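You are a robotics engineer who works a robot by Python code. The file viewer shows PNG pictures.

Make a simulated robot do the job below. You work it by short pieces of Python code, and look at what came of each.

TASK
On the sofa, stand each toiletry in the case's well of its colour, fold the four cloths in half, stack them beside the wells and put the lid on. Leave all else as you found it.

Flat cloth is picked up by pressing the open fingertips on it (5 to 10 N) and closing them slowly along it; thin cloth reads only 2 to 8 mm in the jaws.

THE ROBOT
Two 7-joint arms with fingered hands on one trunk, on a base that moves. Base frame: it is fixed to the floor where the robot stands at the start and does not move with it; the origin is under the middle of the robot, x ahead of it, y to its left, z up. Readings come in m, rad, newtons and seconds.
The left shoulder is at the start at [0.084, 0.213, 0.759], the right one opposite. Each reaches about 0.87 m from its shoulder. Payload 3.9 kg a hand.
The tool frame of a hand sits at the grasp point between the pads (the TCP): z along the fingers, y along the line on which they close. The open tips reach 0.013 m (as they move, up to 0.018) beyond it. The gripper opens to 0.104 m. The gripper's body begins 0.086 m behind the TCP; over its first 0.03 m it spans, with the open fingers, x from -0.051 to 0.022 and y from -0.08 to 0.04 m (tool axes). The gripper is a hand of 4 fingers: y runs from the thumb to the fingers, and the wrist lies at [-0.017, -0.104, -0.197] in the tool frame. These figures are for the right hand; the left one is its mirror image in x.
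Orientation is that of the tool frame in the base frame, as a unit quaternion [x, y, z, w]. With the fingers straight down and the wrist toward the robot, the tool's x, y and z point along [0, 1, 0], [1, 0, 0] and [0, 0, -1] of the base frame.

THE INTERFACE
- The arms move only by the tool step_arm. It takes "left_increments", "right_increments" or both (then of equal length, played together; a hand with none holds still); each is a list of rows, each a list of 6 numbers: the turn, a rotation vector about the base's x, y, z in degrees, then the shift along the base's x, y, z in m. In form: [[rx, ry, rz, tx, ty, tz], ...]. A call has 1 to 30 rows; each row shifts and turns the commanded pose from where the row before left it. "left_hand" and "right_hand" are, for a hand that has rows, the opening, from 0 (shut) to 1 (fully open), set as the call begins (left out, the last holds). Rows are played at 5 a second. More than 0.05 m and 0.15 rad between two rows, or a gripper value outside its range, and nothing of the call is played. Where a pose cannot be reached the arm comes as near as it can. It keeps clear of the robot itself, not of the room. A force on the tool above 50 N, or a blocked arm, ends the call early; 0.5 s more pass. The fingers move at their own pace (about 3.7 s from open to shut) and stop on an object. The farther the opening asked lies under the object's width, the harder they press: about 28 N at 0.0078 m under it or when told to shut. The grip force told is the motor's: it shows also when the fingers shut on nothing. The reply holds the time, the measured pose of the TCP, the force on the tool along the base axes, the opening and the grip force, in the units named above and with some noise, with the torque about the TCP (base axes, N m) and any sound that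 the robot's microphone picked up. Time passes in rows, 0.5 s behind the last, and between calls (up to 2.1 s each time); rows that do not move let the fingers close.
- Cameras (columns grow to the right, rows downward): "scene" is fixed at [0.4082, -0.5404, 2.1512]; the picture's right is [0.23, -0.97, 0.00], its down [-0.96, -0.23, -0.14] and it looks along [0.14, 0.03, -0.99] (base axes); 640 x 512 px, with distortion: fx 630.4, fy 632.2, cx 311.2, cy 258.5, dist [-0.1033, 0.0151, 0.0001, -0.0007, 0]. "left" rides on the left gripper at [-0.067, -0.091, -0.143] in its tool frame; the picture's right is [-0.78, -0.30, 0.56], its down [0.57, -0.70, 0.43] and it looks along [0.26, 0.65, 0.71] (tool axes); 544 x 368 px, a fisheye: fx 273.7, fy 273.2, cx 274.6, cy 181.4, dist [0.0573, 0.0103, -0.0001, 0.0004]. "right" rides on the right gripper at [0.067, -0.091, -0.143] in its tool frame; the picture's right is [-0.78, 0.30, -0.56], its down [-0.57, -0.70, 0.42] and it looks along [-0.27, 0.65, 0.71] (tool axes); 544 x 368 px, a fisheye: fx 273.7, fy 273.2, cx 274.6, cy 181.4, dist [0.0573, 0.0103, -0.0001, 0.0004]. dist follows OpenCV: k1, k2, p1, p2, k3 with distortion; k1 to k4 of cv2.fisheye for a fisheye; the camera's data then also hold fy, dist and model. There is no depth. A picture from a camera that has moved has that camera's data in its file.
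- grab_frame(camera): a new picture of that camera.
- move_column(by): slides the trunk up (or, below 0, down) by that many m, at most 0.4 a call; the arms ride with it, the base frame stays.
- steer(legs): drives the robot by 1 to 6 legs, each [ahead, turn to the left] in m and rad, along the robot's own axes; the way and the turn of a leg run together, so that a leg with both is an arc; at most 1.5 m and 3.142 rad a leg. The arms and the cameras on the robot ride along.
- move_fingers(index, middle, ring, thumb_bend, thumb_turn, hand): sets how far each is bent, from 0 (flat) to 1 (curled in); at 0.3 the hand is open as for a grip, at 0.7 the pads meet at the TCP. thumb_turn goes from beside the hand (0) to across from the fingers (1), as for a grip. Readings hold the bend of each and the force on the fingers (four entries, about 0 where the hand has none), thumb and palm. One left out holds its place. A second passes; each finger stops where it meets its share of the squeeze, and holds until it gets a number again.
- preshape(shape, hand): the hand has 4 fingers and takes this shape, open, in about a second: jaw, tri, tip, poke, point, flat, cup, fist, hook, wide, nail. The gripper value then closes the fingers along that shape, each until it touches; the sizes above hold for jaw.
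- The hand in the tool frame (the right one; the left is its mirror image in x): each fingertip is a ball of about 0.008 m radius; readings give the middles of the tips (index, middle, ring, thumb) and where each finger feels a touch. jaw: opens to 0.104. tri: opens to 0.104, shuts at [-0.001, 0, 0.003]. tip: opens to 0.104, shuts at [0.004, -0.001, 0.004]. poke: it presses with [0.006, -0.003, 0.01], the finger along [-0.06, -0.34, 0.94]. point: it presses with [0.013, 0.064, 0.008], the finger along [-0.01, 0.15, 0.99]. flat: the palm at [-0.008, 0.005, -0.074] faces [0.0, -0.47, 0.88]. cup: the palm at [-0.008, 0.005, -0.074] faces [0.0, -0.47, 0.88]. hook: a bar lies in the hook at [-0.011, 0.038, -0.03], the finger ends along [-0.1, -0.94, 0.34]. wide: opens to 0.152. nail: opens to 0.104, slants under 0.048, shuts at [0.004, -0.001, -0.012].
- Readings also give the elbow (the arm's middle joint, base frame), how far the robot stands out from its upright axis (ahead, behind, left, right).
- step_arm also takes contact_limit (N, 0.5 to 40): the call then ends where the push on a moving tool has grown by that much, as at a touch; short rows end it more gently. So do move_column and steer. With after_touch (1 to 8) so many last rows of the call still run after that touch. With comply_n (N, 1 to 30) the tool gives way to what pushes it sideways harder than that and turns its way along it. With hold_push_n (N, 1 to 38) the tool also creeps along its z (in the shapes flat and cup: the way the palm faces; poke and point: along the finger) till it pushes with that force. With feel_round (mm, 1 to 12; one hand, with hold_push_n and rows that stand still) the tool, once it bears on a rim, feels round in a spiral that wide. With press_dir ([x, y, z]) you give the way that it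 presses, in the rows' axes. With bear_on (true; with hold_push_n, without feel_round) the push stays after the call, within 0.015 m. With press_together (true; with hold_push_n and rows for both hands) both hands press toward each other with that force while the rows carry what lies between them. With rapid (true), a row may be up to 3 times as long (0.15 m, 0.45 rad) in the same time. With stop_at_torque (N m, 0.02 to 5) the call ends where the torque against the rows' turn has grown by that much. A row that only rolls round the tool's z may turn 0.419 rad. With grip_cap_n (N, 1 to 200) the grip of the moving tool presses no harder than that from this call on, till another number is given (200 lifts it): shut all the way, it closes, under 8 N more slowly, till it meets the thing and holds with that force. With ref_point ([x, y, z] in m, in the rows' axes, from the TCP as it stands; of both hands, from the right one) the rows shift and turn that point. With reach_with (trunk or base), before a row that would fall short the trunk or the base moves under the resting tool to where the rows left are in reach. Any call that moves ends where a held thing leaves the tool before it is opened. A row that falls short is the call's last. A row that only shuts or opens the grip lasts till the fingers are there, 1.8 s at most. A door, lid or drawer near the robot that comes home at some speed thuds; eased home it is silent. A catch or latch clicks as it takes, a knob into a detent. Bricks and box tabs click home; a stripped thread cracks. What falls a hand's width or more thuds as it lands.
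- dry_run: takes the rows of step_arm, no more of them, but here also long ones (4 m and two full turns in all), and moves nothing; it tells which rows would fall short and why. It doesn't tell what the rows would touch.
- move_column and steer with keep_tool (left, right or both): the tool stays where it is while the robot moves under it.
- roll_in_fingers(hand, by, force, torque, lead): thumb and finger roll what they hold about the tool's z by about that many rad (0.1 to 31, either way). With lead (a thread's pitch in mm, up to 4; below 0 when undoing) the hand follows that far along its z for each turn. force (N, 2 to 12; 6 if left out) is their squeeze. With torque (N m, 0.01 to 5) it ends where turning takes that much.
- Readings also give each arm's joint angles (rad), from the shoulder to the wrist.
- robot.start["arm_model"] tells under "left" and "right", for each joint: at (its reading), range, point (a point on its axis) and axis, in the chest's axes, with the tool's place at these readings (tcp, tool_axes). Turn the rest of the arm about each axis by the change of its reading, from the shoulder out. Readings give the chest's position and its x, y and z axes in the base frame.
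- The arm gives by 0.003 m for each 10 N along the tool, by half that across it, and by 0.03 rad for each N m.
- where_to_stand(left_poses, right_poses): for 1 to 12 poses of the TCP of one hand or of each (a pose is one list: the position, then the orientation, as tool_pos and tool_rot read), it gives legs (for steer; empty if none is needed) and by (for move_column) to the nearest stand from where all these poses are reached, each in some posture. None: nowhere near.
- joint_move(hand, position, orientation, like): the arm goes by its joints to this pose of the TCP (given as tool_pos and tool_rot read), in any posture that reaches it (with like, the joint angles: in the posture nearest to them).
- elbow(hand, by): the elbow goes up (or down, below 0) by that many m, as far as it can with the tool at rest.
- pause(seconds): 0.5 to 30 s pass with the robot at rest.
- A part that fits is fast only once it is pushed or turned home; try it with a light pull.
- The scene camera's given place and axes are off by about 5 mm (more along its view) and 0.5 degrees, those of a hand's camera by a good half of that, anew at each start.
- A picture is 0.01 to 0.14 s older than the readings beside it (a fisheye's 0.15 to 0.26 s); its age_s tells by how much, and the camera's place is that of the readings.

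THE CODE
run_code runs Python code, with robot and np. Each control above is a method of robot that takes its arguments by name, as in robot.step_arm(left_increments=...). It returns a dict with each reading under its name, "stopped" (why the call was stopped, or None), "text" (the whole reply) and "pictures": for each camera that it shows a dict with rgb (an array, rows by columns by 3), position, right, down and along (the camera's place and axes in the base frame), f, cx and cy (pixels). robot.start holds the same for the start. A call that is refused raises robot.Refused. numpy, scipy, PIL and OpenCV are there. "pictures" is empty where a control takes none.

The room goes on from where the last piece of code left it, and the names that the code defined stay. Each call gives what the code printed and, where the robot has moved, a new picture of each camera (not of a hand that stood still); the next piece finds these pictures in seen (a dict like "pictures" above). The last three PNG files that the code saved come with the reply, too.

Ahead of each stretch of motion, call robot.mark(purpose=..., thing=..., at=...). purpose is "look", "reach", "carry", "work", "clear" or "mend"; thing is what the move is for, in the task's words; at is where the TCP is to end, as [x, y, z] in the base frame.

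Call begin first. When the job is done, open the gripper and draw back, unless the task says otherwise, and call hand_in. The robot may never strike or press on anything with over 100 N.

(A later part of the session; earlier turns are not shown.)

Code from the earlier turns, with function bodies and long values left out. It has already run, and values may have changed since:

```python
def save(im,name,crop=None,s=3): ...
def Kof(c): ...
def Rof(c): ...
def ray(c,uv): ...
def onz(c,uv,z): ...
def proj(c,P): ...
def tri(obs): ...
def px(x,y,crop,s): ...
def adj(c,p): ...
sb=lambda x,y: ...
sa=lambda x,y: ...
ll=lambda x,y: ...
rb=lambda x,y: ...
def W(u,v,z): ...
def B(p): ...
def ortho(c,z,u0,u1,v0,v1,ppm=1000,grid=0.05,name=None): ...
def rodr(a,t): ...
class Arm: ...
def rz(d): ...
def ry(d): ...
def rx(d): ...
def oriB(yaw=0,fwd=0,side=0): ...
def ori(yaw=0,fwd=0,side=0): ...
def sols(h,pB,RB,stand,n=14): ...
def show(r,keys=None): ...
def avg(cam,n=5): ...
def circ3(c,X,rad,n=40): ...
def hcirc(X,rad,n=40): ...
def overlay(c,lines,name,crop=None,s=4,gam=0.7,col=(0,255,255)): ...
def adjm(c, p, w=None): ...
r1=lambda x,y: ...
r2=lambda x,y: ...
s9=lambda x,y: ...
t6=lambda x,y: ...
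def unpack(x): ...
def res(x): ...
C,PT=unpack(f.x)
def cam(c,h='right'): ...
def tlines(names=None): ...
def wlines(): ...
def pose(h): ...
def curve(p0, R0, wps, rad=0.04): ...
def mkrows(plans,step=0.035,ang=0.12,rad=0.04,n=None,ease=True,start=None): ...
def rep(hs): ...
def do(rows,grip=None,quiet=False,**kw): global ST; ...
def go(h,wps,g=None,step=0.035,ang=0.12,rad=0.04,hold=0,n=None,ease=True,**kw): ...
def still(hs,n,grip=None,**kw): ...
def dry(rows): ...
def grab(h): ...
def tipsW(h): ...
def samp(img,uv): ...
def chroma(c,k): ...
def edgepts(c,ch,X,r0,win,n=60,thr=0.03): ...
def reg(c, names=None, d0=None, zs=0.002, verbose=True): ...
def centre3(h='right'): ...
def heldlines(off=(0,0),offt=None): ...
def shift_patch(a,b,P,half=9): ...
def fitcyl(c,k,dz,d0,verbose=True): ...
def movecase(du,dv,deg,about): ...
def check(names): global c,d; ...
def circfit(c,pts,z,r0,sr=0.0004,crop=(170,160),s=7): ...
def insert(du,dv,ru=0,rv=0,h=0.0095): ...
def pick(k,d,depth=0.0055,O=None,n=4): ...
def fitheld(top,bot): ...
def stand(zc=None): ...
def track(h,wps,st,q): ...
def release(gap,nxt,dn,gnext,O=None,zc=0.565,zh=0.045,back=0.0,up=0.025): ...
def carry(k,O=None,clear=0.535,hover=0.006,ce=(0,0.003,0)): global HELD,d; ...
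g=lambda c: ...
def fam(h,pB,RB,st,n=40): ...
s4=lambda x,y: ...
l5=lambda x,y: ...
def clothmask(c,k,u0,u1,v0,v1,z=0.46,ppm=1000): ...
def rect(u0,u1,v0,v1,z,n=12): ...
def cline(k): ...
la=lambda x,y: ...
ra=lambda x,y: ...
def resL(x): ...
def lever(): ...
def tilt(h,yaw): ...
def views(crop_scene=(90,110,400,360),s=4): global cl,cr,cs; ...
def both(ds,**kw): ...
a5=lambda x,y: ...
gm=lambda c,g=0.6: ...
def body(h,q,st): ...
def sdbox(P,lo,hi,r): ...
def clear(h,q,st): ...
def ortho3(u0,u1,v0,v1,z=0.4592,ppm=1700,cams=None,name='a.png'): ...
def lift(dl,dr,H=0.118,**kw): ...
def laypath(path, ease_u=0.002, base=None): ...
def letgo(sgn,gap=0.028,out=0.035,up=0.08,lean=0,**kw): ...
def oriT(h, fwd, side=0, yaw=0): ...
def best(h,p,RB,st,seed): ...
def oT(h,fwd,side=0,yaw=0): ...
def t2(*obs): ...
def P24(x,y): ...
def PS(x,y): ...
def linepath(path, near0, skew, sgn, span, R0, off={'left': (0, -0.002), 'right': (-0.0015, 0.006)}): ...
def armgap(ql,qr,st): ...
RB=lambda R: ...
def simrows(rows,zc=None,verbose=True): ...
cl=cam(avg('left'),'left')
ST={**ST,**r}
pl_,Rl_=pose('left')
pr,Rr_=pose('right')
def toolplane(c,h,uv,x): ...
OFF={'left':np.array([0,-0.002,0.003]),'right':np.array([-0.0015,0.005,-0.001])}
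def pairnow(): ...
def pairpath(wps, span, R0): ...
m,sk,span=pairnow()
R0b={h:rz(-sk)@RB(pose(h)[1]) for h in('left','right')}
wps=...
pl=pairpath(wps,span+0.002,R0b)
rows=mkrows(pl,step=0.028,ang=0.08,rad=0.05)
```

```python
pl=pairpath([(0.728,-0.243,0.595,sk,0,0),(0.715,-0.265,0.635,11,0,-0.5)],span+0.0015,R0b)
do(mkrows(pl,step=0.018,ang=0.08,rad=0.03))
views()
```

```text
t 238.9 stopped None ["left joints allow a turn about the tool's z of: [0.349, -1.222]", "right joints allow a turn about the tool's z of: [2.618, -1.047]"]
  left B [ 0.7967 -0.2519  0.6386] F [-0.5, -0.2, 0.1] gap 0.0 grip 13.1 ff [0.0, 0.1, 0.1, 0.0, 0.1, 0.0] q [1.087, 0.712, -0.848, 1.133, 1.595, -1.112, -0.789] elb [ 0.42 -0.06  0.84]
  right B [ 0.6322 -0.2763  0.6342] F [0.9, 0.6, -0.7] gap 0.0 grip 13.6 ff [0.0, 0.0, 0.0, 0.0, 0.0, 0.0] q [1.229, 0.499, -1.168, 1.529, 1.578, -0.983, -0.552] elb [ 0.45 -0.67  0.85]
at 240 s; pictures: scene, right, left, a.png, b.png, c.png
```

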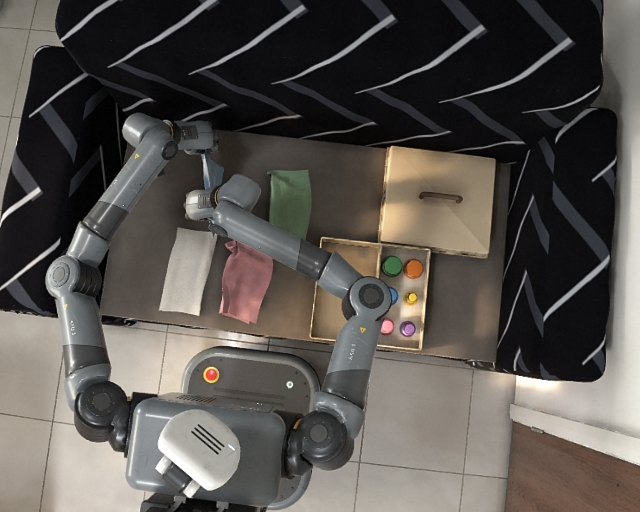

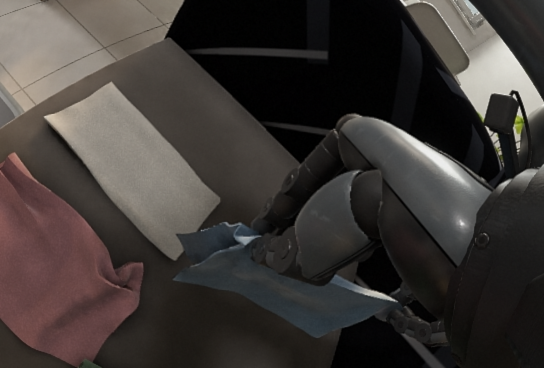

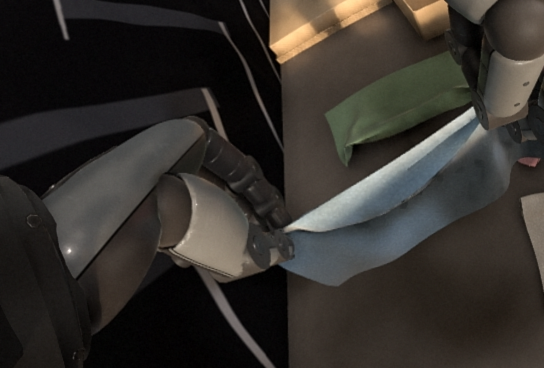

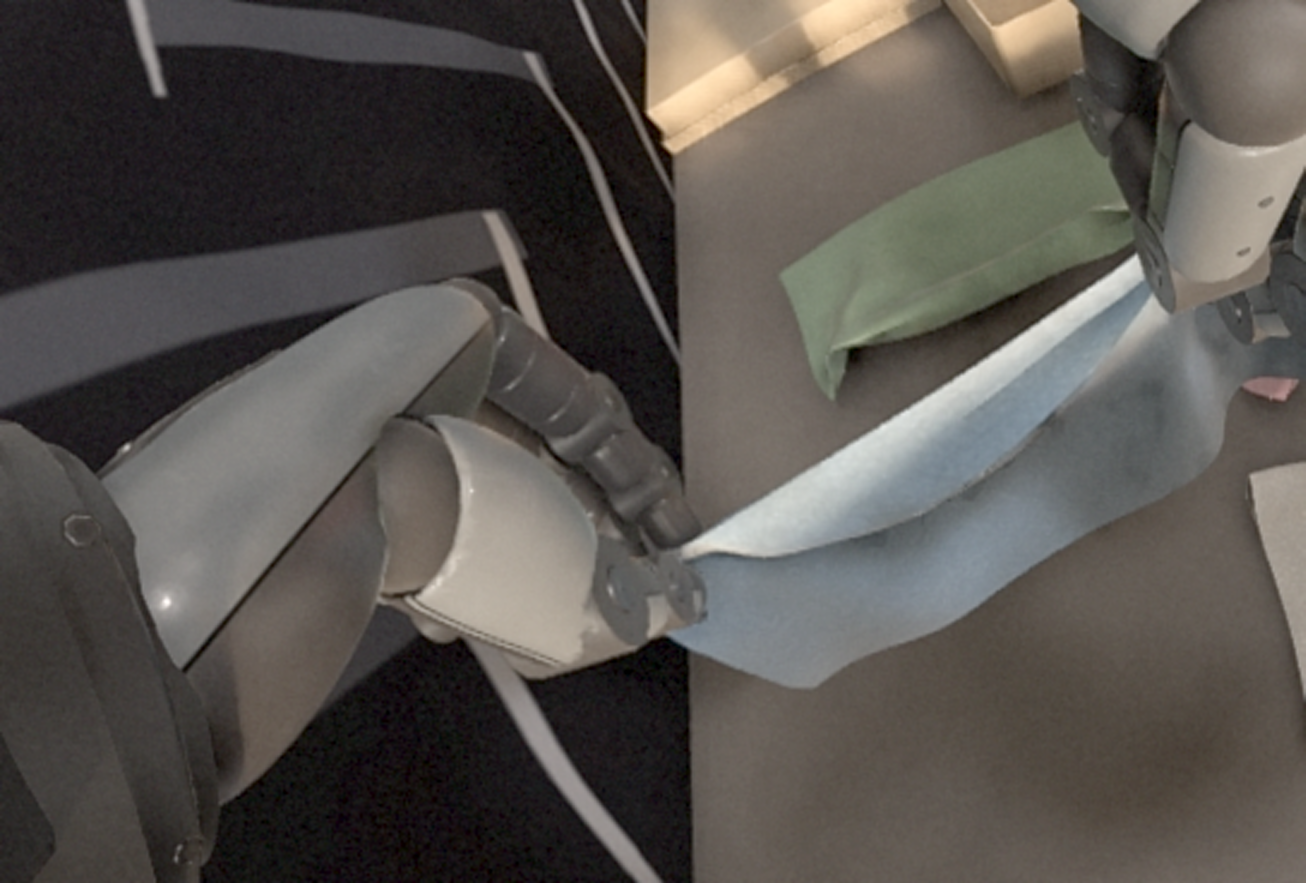

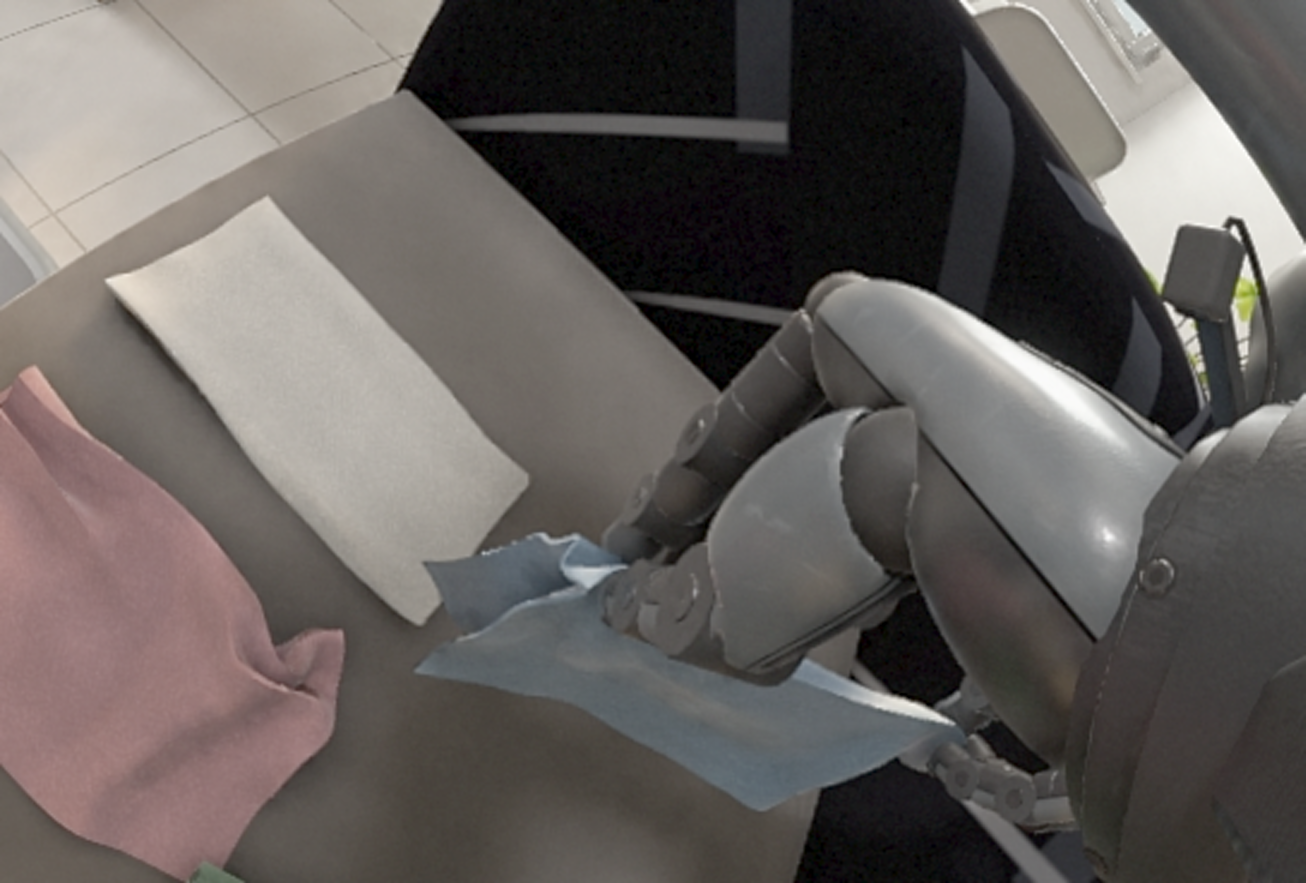

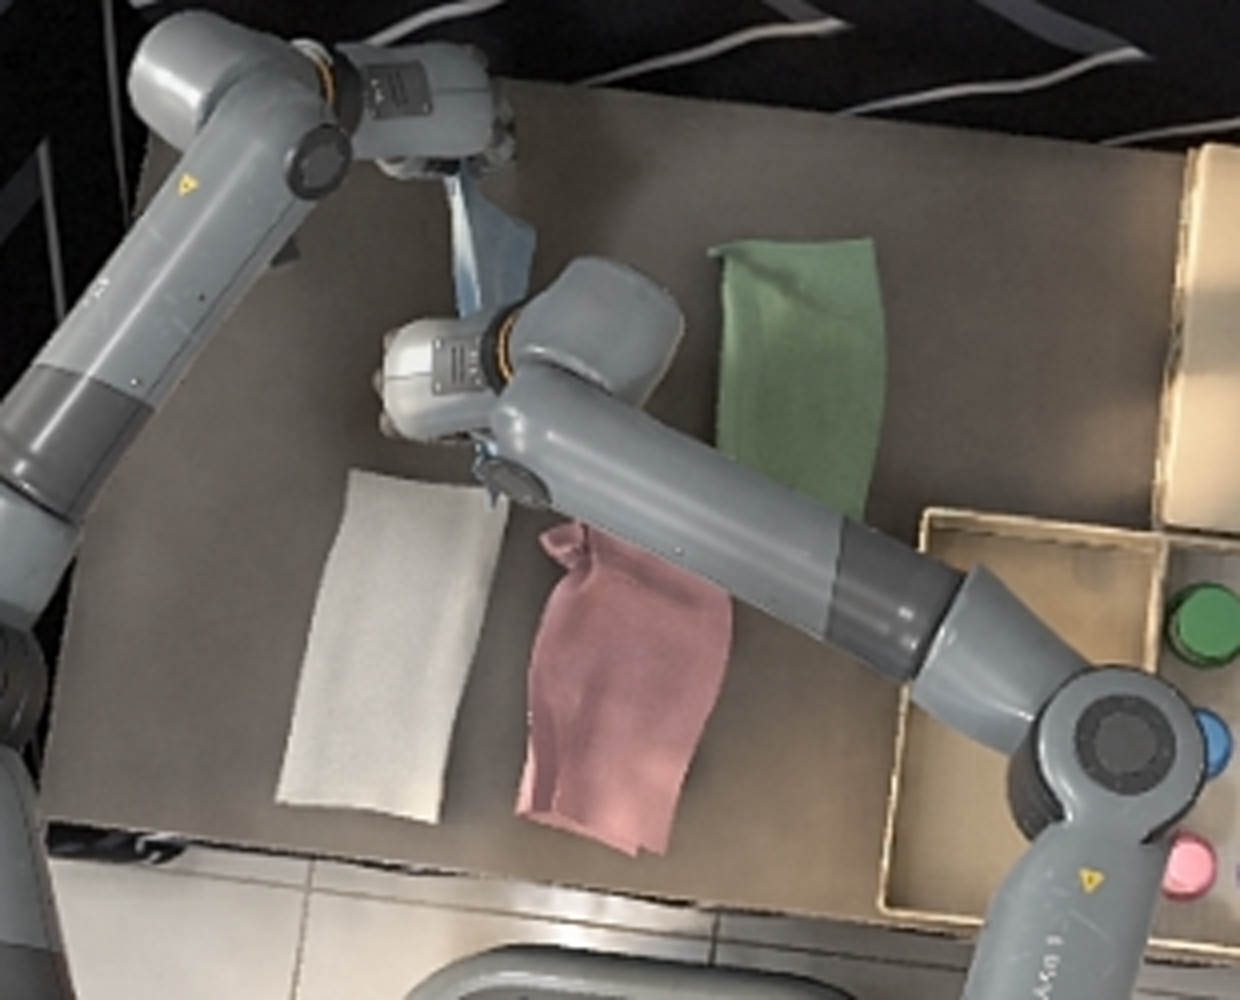

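```python
pl=pairpath([(0.69,-0.32,0.642,9,0,-1),(0.59,-0.55,0.642,3,0,-4),(0.525,-0.66,0.64,0,0,-5),(0.505,-0.68,0.63,0,0,-5)],span+0.001,R0b)
rows=mkrows(pl,step=0.026,ang=0.08,rad=0.05);print(len(rows['left']));simrows(rows);dry(rows)
robot.mark(purpose="carry",thing="blue cloth",at=list(map(float,W(0.42,-0.62,0.50))))
do(rows)
views((200,170,460,380),4.5)
```

```text
20
max err 0.0003 left clr (0.076, 'upper') right clr (0.209, 'upper') gap ((0.069, ('cam', 'hand')), 11) q end [ 1.26  0.06 -1.2   1.32  1.09 -0.95  0.04] [ 0.61  2.04 -0.95  2.42  2.4  -0.74 -1.31]
every row is in reach
left fingertips at the last pose, as now bent (base frame): [[0.653, -0.625, 0.63], [0.669, -0.614, 0.629], [0.68, -0.601, 0.699], [0.655, -0.606, 0.63]]
right fingertips at the last pose, as now bent (base frame): [[0.484, -0.625, 0.625], [0.502, -0.626, 0.626], [0.523, -0.63, 0.694], [0.491, -0.639, 0.626]]
t 244.1 stopped None ["left joints allow a turn about the tool's z of: [0.698, -1.222]", "right joints allow a turn about the tool's z of: [0.524, -1.396]"]
  left B [ 0.5868 -0.6818  0.6331] F [-1.4, -0.3, 0.1] gap 0.0 grip 13.0 ff [0.0, 0.1, 0.1, 0.0, 0.0, 0.0] q [1.258, 0.059, -1.203, 1.319, 1.087, -0.949, 0.052] elb [ 0.44 -0.25  0.82]
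  right B [ 0.4208 -0.6745  0.6292] F [1.6, 0.5, -0.5] gap 0.0 grip 13.2 ff [0.0, 0.0, 0.0, 0.0, 0.0, 0.0] q [0.609, 2.042, -0.946, 2.423, 2.409, -0.744, -1.306] elb [ 0.17 -0.89  1.03]
at 245 s; pictures: scene, right, left, a.png, b.png, c.png
```

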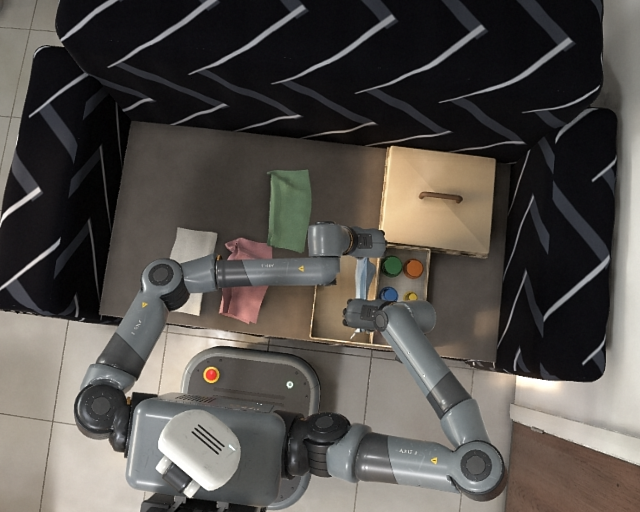

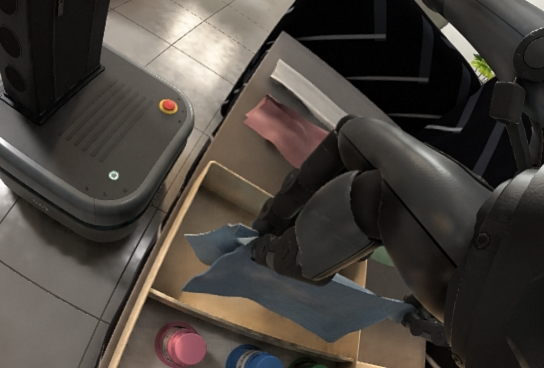

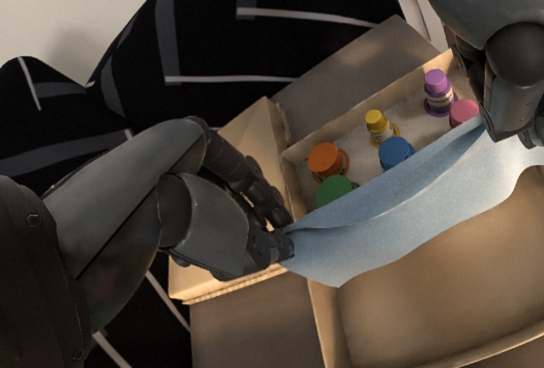

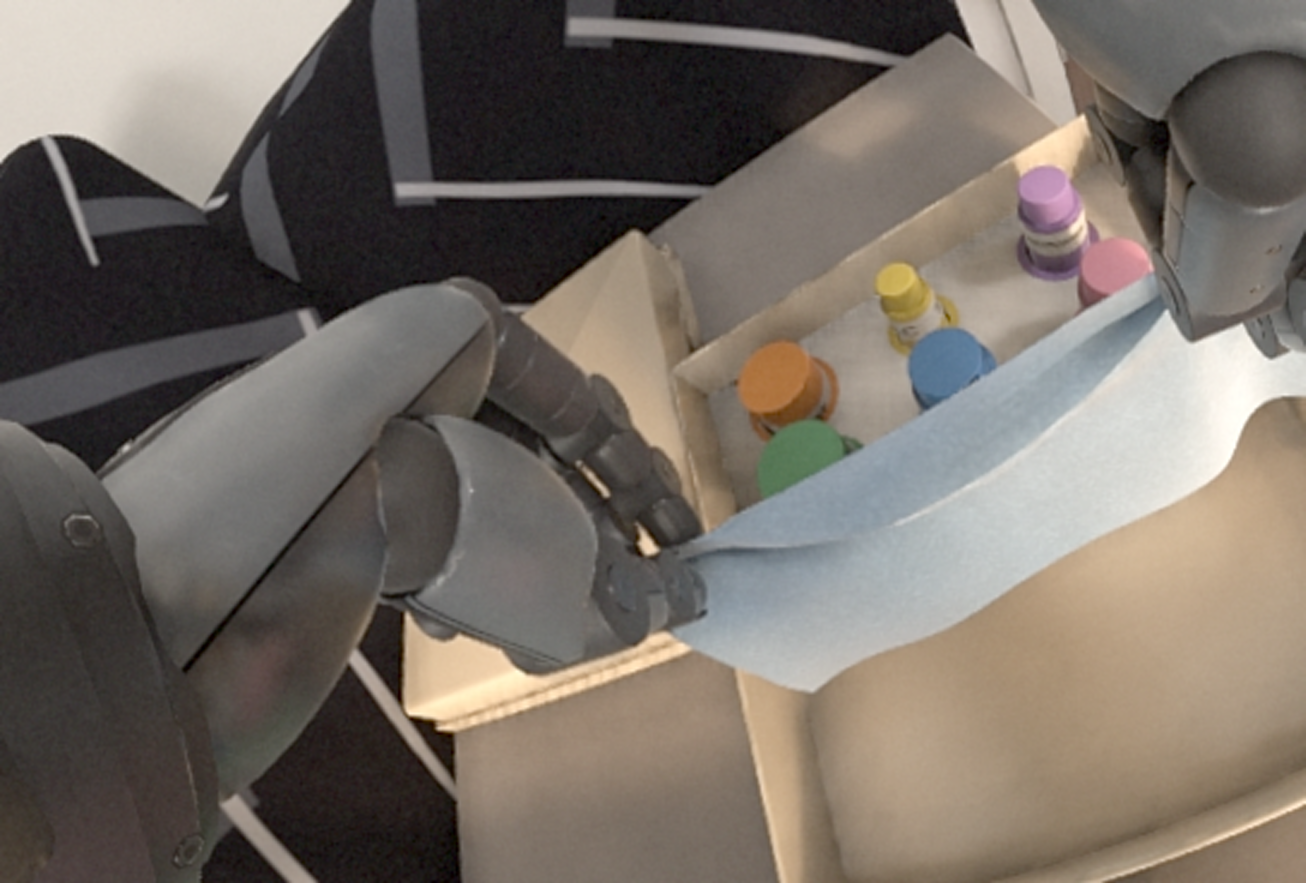

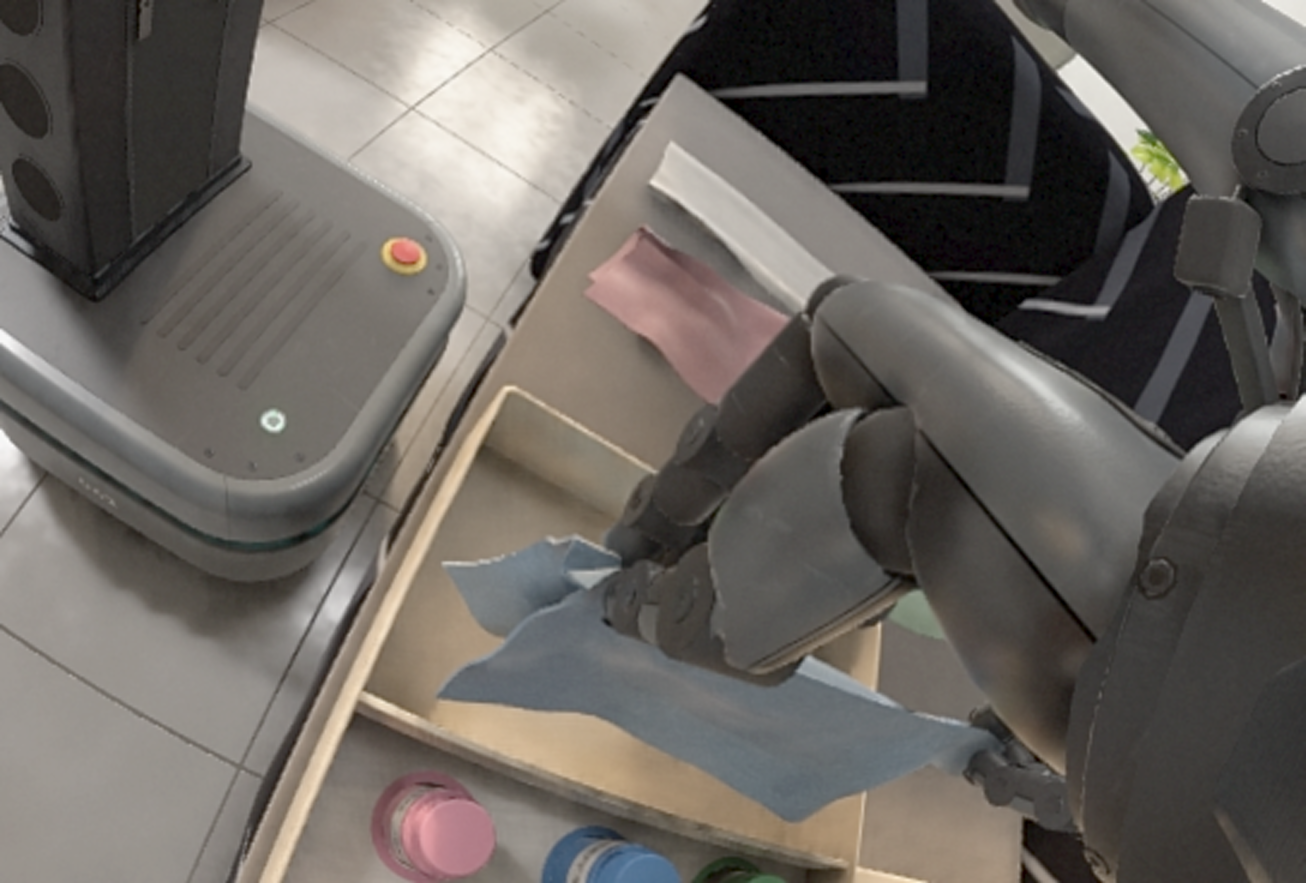

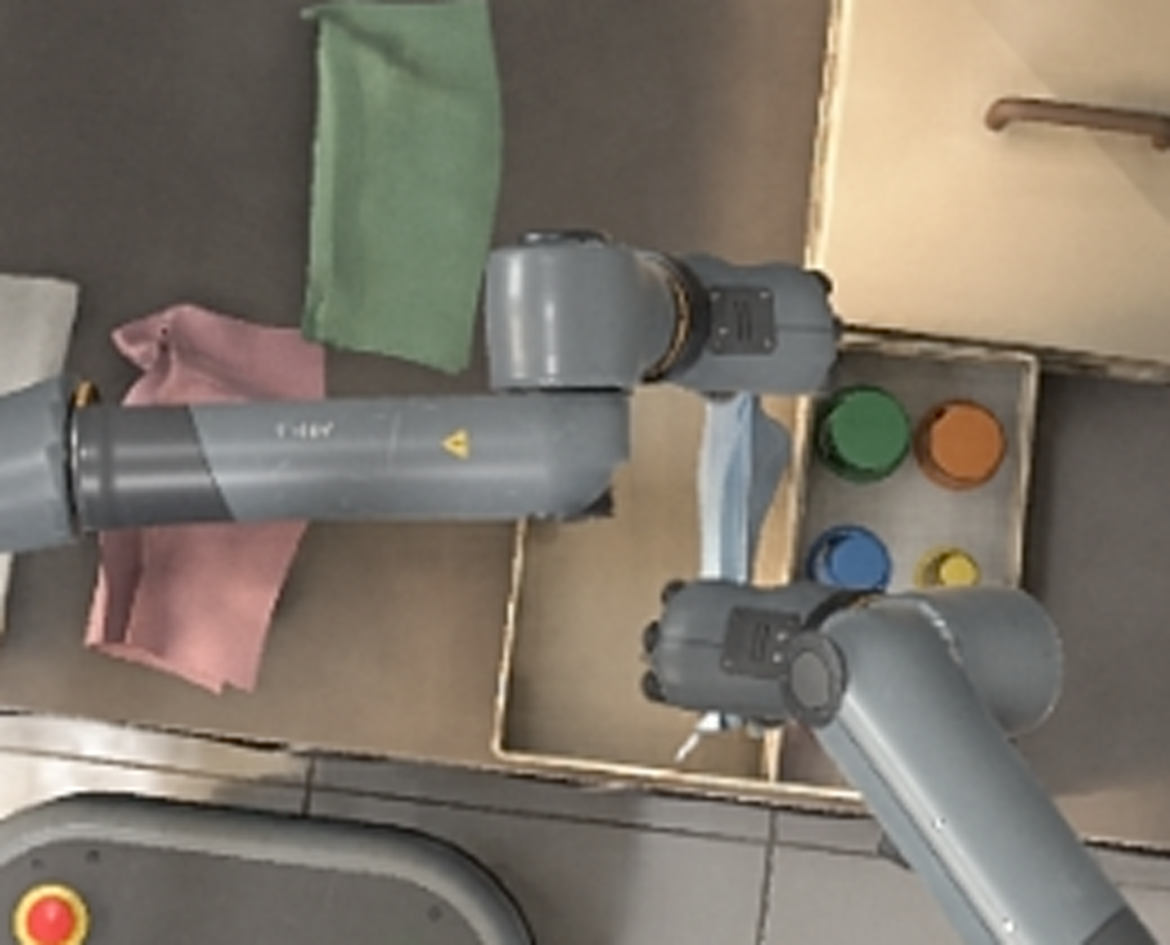

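```python
cl=cam(avg('left'),'left');cr=cam(avg('right'),'right');cs=cam(avg('scene'),'scene')
def PS2(x,y,c=(200,170),s=4.5): return (c[0]+(x+.5)/s-.5,c[1]+(y+.5)/s-.5)
try: dR=reg(cr,['pink','blue'],W(*OFF['right']))
except Exception as e: print(e)
try: dL=reg(cl,['orange','purple','yellow'],W(*OFF['left']))
except Exception as e: print(e)
print('NL',t2((cr,P24(443,565)),(cs,PS2(680,758))))
print('NR',t2((cr,P24(438,697)),(cs,PS2(765,738))))
print('FR',t2((cr,P24(793,821)),(cs,PS2(790,437))))
rim=np.array([PT[k] for k in('caseFL','caseNL','caseNR','caseFR','caseFL')])
def dense(P,n=20): return np.concatenate([np.linspace(a,b,n) for a,b in zip(P[:-1],P[1:])])
div=np.array([W(0.632,-0.721,0.512),W(0.375,-0.726,0.512)])
overlay(cl,[dense(rim)+dL,dense(div)+dL],'a.png',None,2.4,0.6);overlay(cr,[dense(rim)+dR,dense(div)+dR],'b.png',None,2.4,0.6);overlay(cs,[dense(rim),dense(div)],'c.png',(290,215,450,365),7,0.8)
```

```text
offset B mm [3.1556 5.7126 3.8691] dr -0.19 {'pink': (36, 0.03, 0.16), 'blue': (22, -0.24, 0.27)}
offset B mm [-3.9054 -2.0072  6.7485] dr -0.09 {'orange': (30, -0.1, 0.26), 'purple': (22, 0.22, 0.47), 'yellow': (27, 0.08, 0.27)}
NL (array([ 0.3822, -0.6699,  0.5444]), [0.0004, 0.0004])
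NR (array([ 0.3989, -0.7154,  0.5482]), [0.0007, 0.0007])
FR (array([ 0.5705, -0.7099,  0.5394]), [0.0013, 0.0013])
at 245 s; pictures: a.png, b.png, c.png
```

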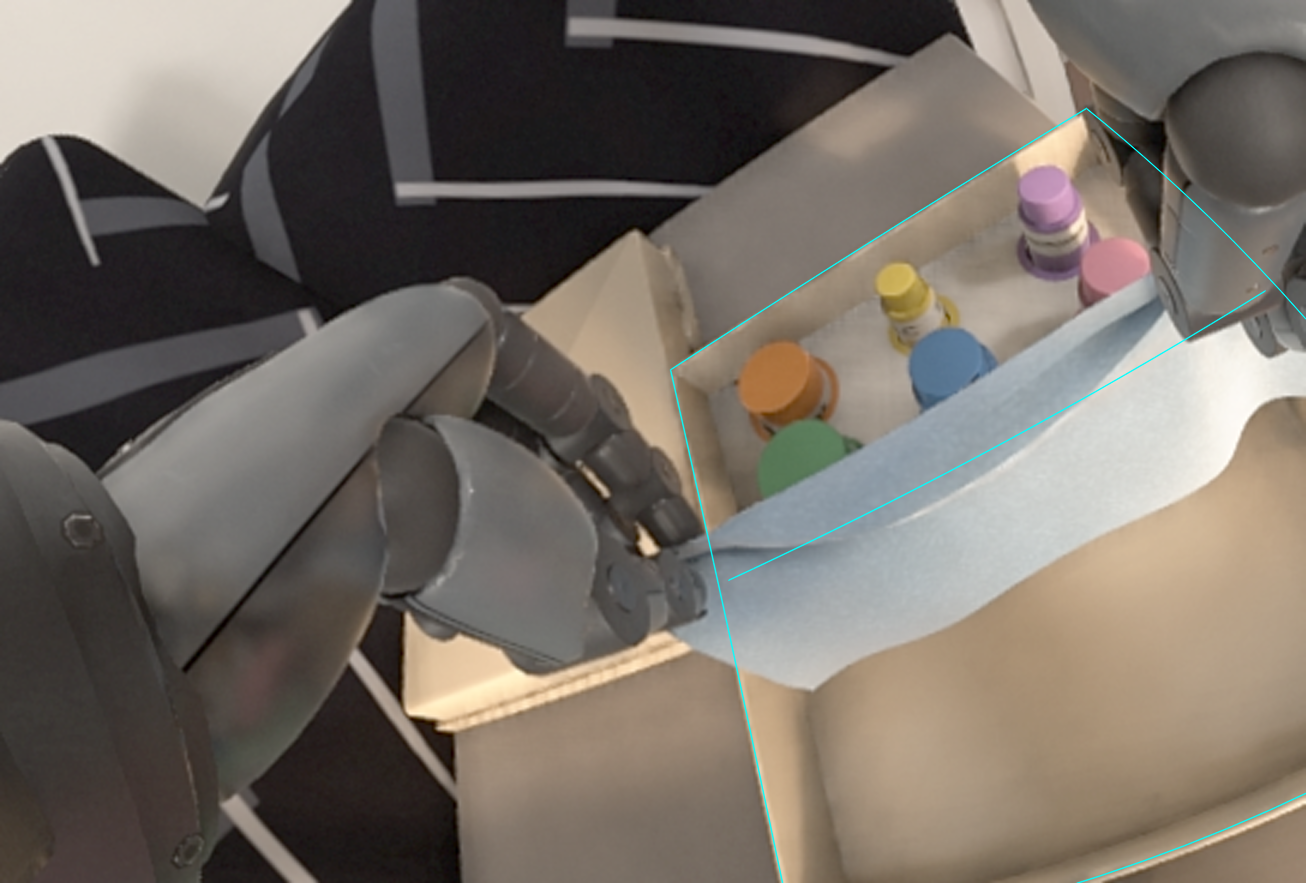

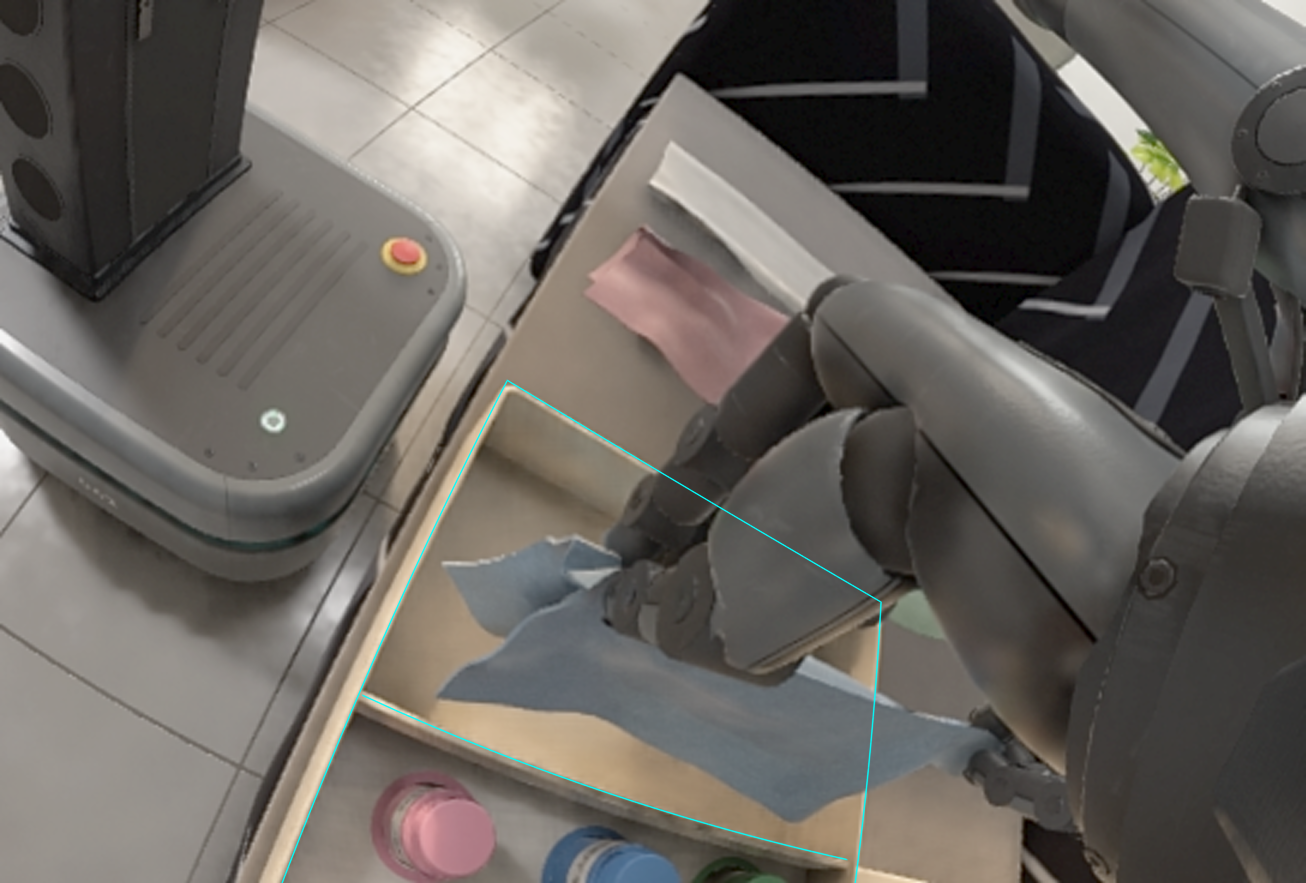

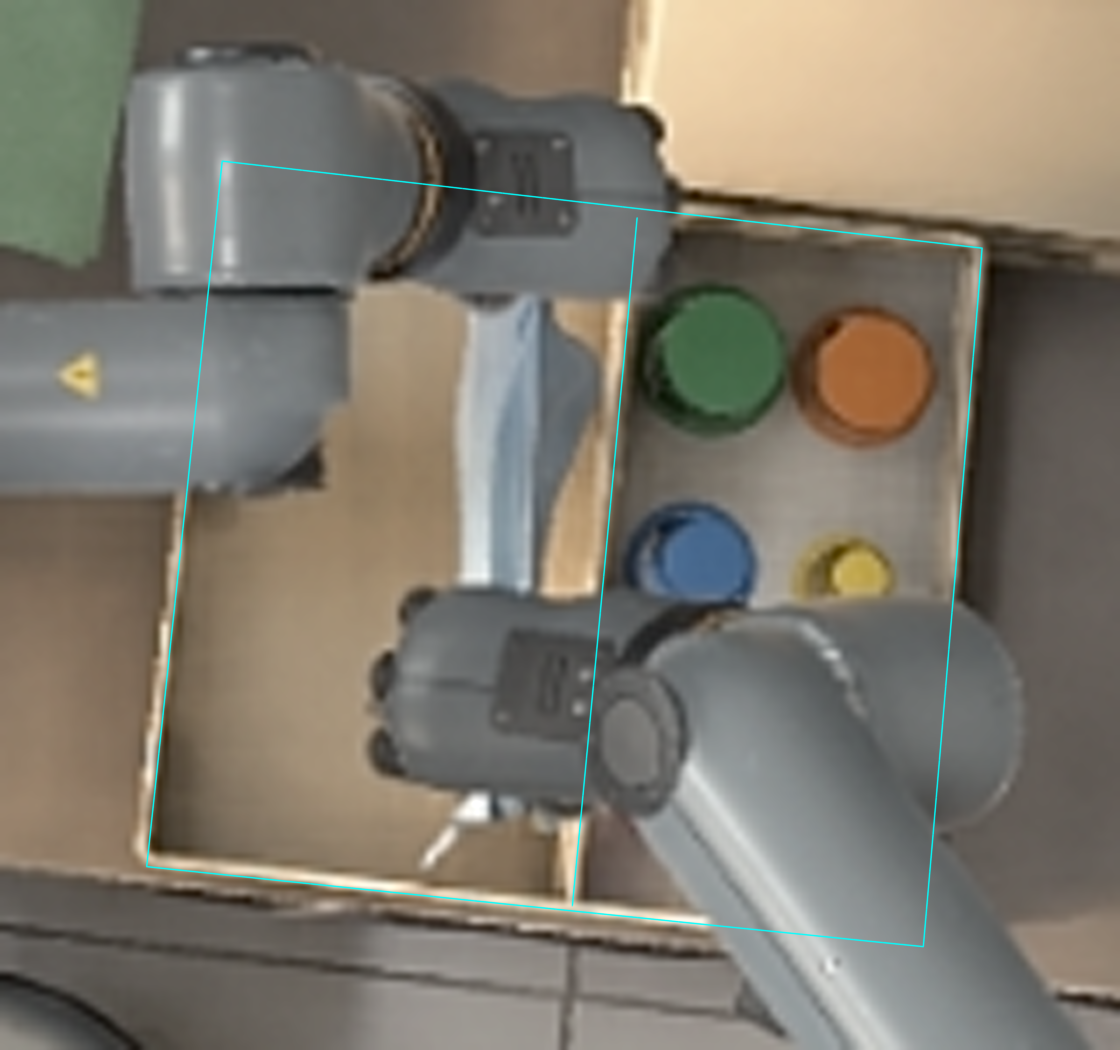

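```python
OFF={'left':np.array([-0.0039,-0.002,0.006]),'right':np.array([0.003,0.0055,0.003])}
m,sk_,spc=pairnow();print(m,sk_,spc)
wps=[(0.508,-0.679,0.588,0,0,-5),(0.508,-0.704,0.558,0,-3,-5),(0.507,-0.68,0.542,0,-8,-5),(0.506,-0.65,0.522,0,-11,-5),(0.505,-0.623,0.498,0,-12,-5)]
pl=pairpath(wps,spc-0.001,R0b)
rows=mkrows(pl,step=0.011,ang=0.06,rad=0.008);print(len(rows['left']));simrows(rows);dry(rows)
do(rows)
views((200,170,460,380),4.5)
```

```text
[ 0.5043 -0.6799  0.6266] 0.07659572642562253 0.1728883199887935
18
max err 0.0003 left clr (0.15, 'upper') right clr (0.212, 'upper') gap ((0.066, ('cam', 'hand')), 11) q end [ 0.93  0.22 -1.3   1.38  1.01 -0.56 -0.12] [ 0.45  1.54 -1.14  2.4   1.24 -0.72 -0.52]
every row is in reach
left fingertips at the last pose, as now bent (base frame): [[0.647, -0.569, 0.502], [0.663, -0.558, 0.5], [0.673, -0.532, 0.566], [0.649, -0.551, 0.499]]
right fingertips at the last pose, as now bent (base frame): [[0.479, -0.568, 0.498], [0.497, -0.57, 0.498], [0.516, -0.559, 0.565], [0.487, -0.583, 0.501]]
t 248.8 stopped None ["left joints allow a turn about the tool's z of: [0.873, -1.047]", "right joints allow a turn about the tool's z of: [2.793, -1.396]"]
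  left B [ 0.5877 -0.6249  0.5036] F [-0.5, -0.2, 0.5] gap 0.0 grip 12.7 ff [0.0, 0.0, 0.0, 0.0, 0.0, 0.1] q [0.963, 0.234, -1.337, 1.382, 1.031, -0.534, -0.098] elb [ 0.41 -0.18  0.75]
  right B [ 0.4223 -0.6172  0.5006] F [0.3, 0.4, -0.4] gap 0.0 grip 13.0 ff [0.1, 0.0, 0.1, 0.1, 0.0, 0.1] q [0.442, 1.532, -1.124, 2.402, 1.246, -0.735, -0.52] elb [ 0.23 -0.91  0.89]
at 249 s; pictures: scene, right, left, a.png, b.png, c.png
```

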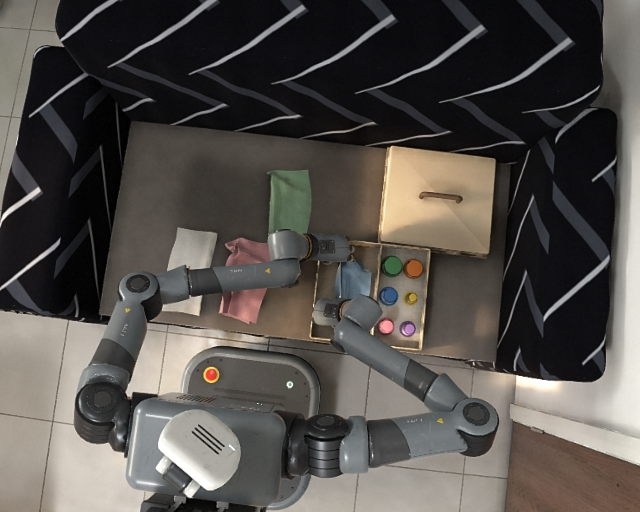

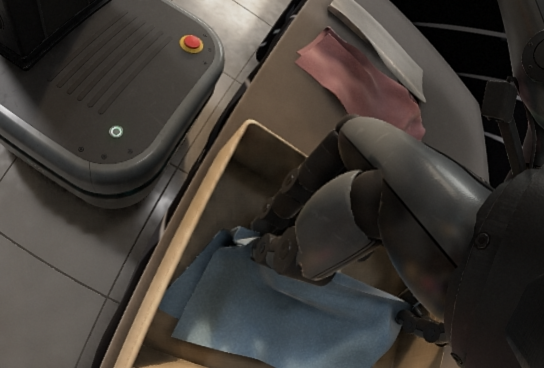

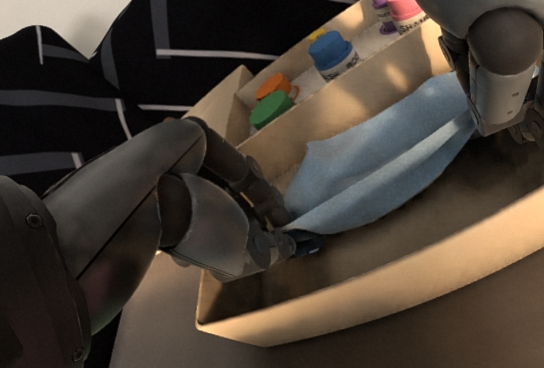

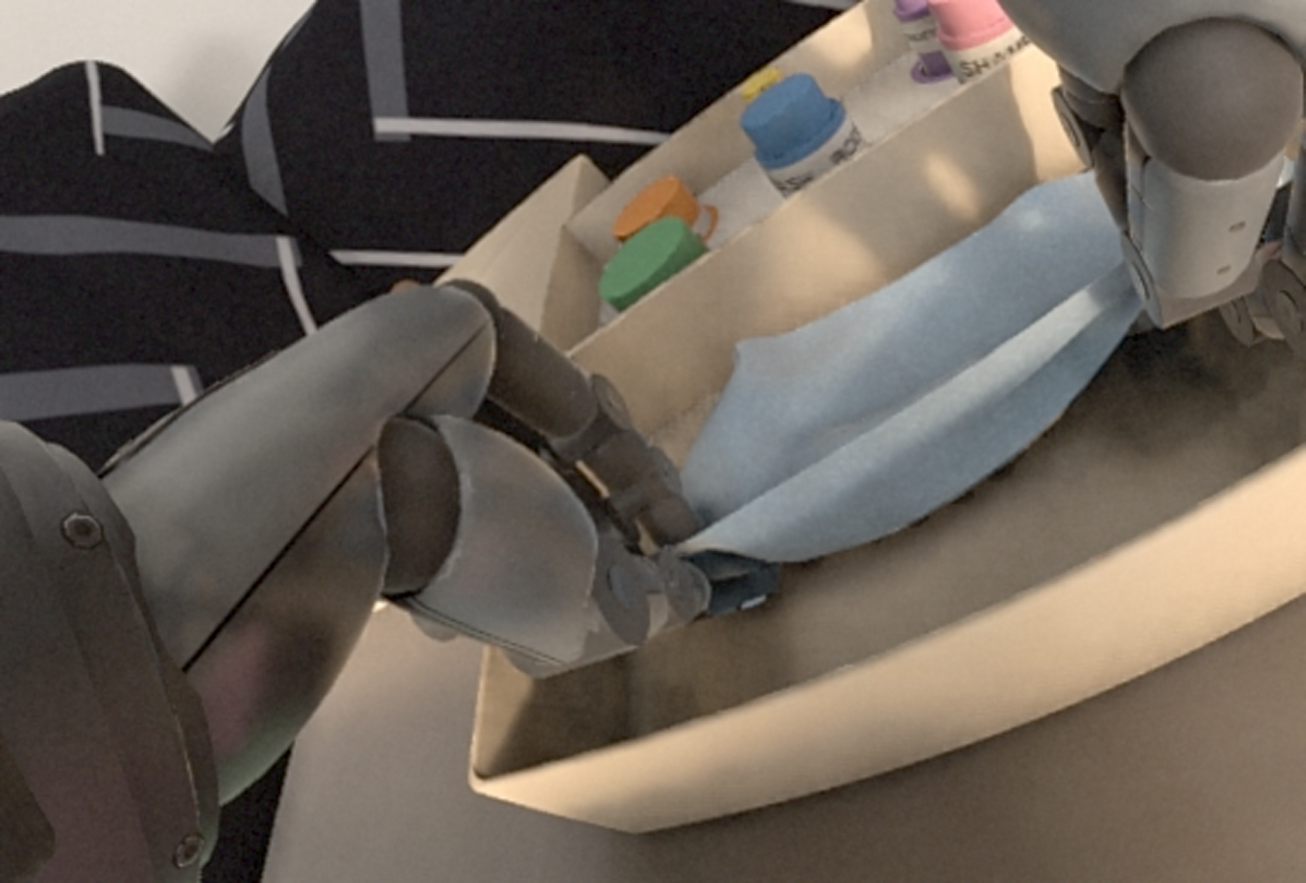

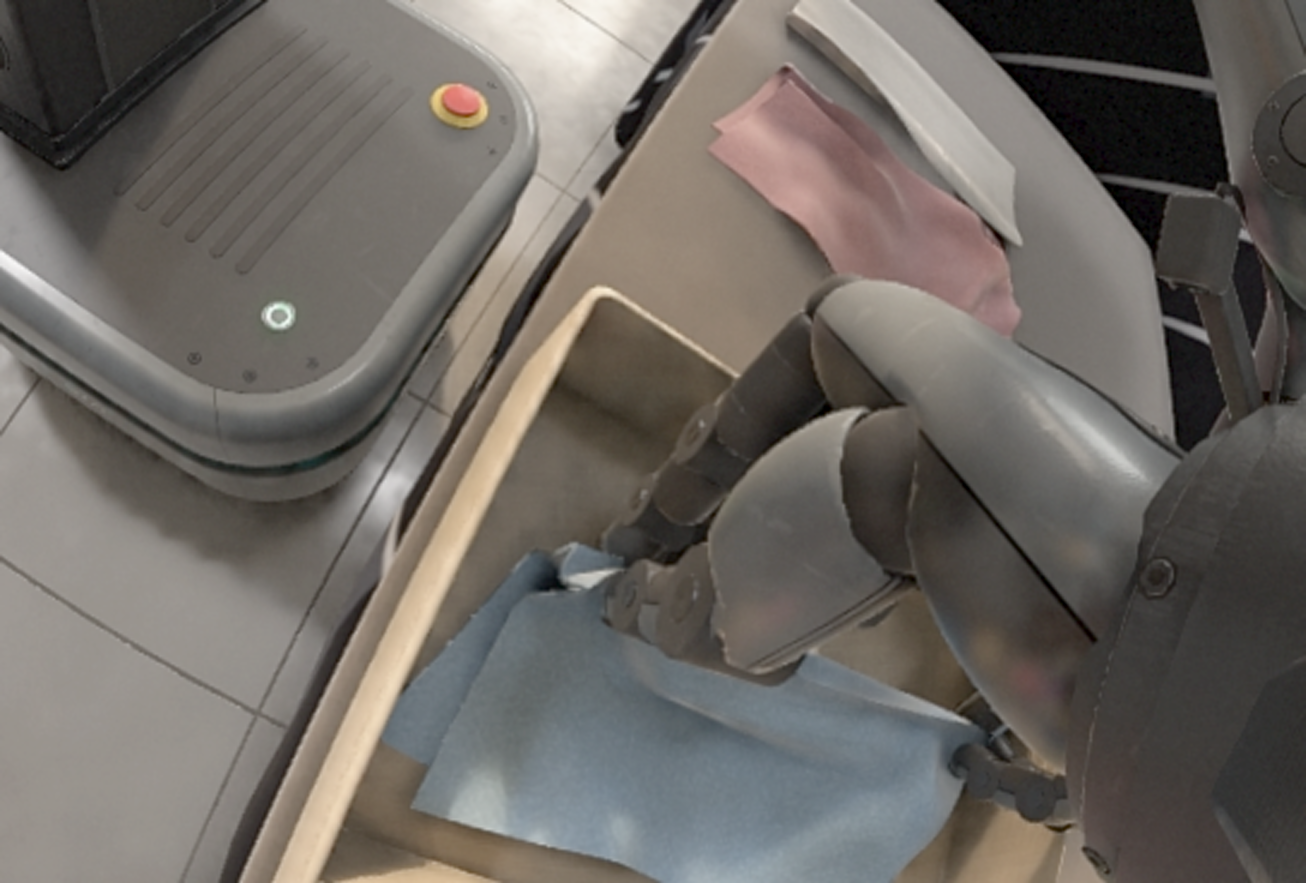

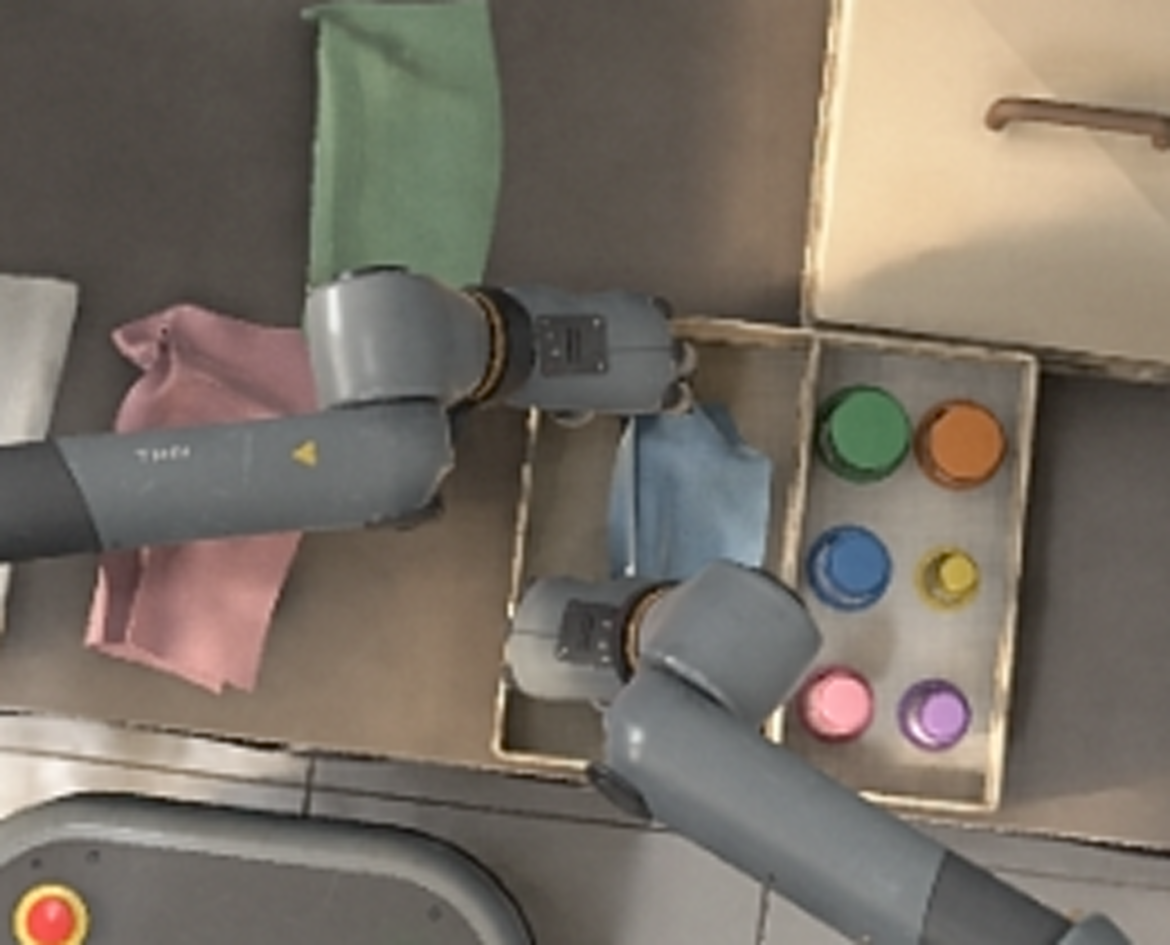

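```python
cl=cam(avg('left'),'left');cr=cam(avg('right'),'right');cs=cam(avg('scene'),'scene')
overlay(cl,[],'a.png',(255,110,420,290),6.5,0.42)
overlay(cr,[],'b.png',(140,200,460,368),4.2,0.5)
ortho3(0.36,0.65,-0.75,-0.55,z=0.465,ppm=2700,cams=(cs,cl,cr),name='c.png')
```

```text
at 249 s; pictures: a.png, b.png, c.png
```

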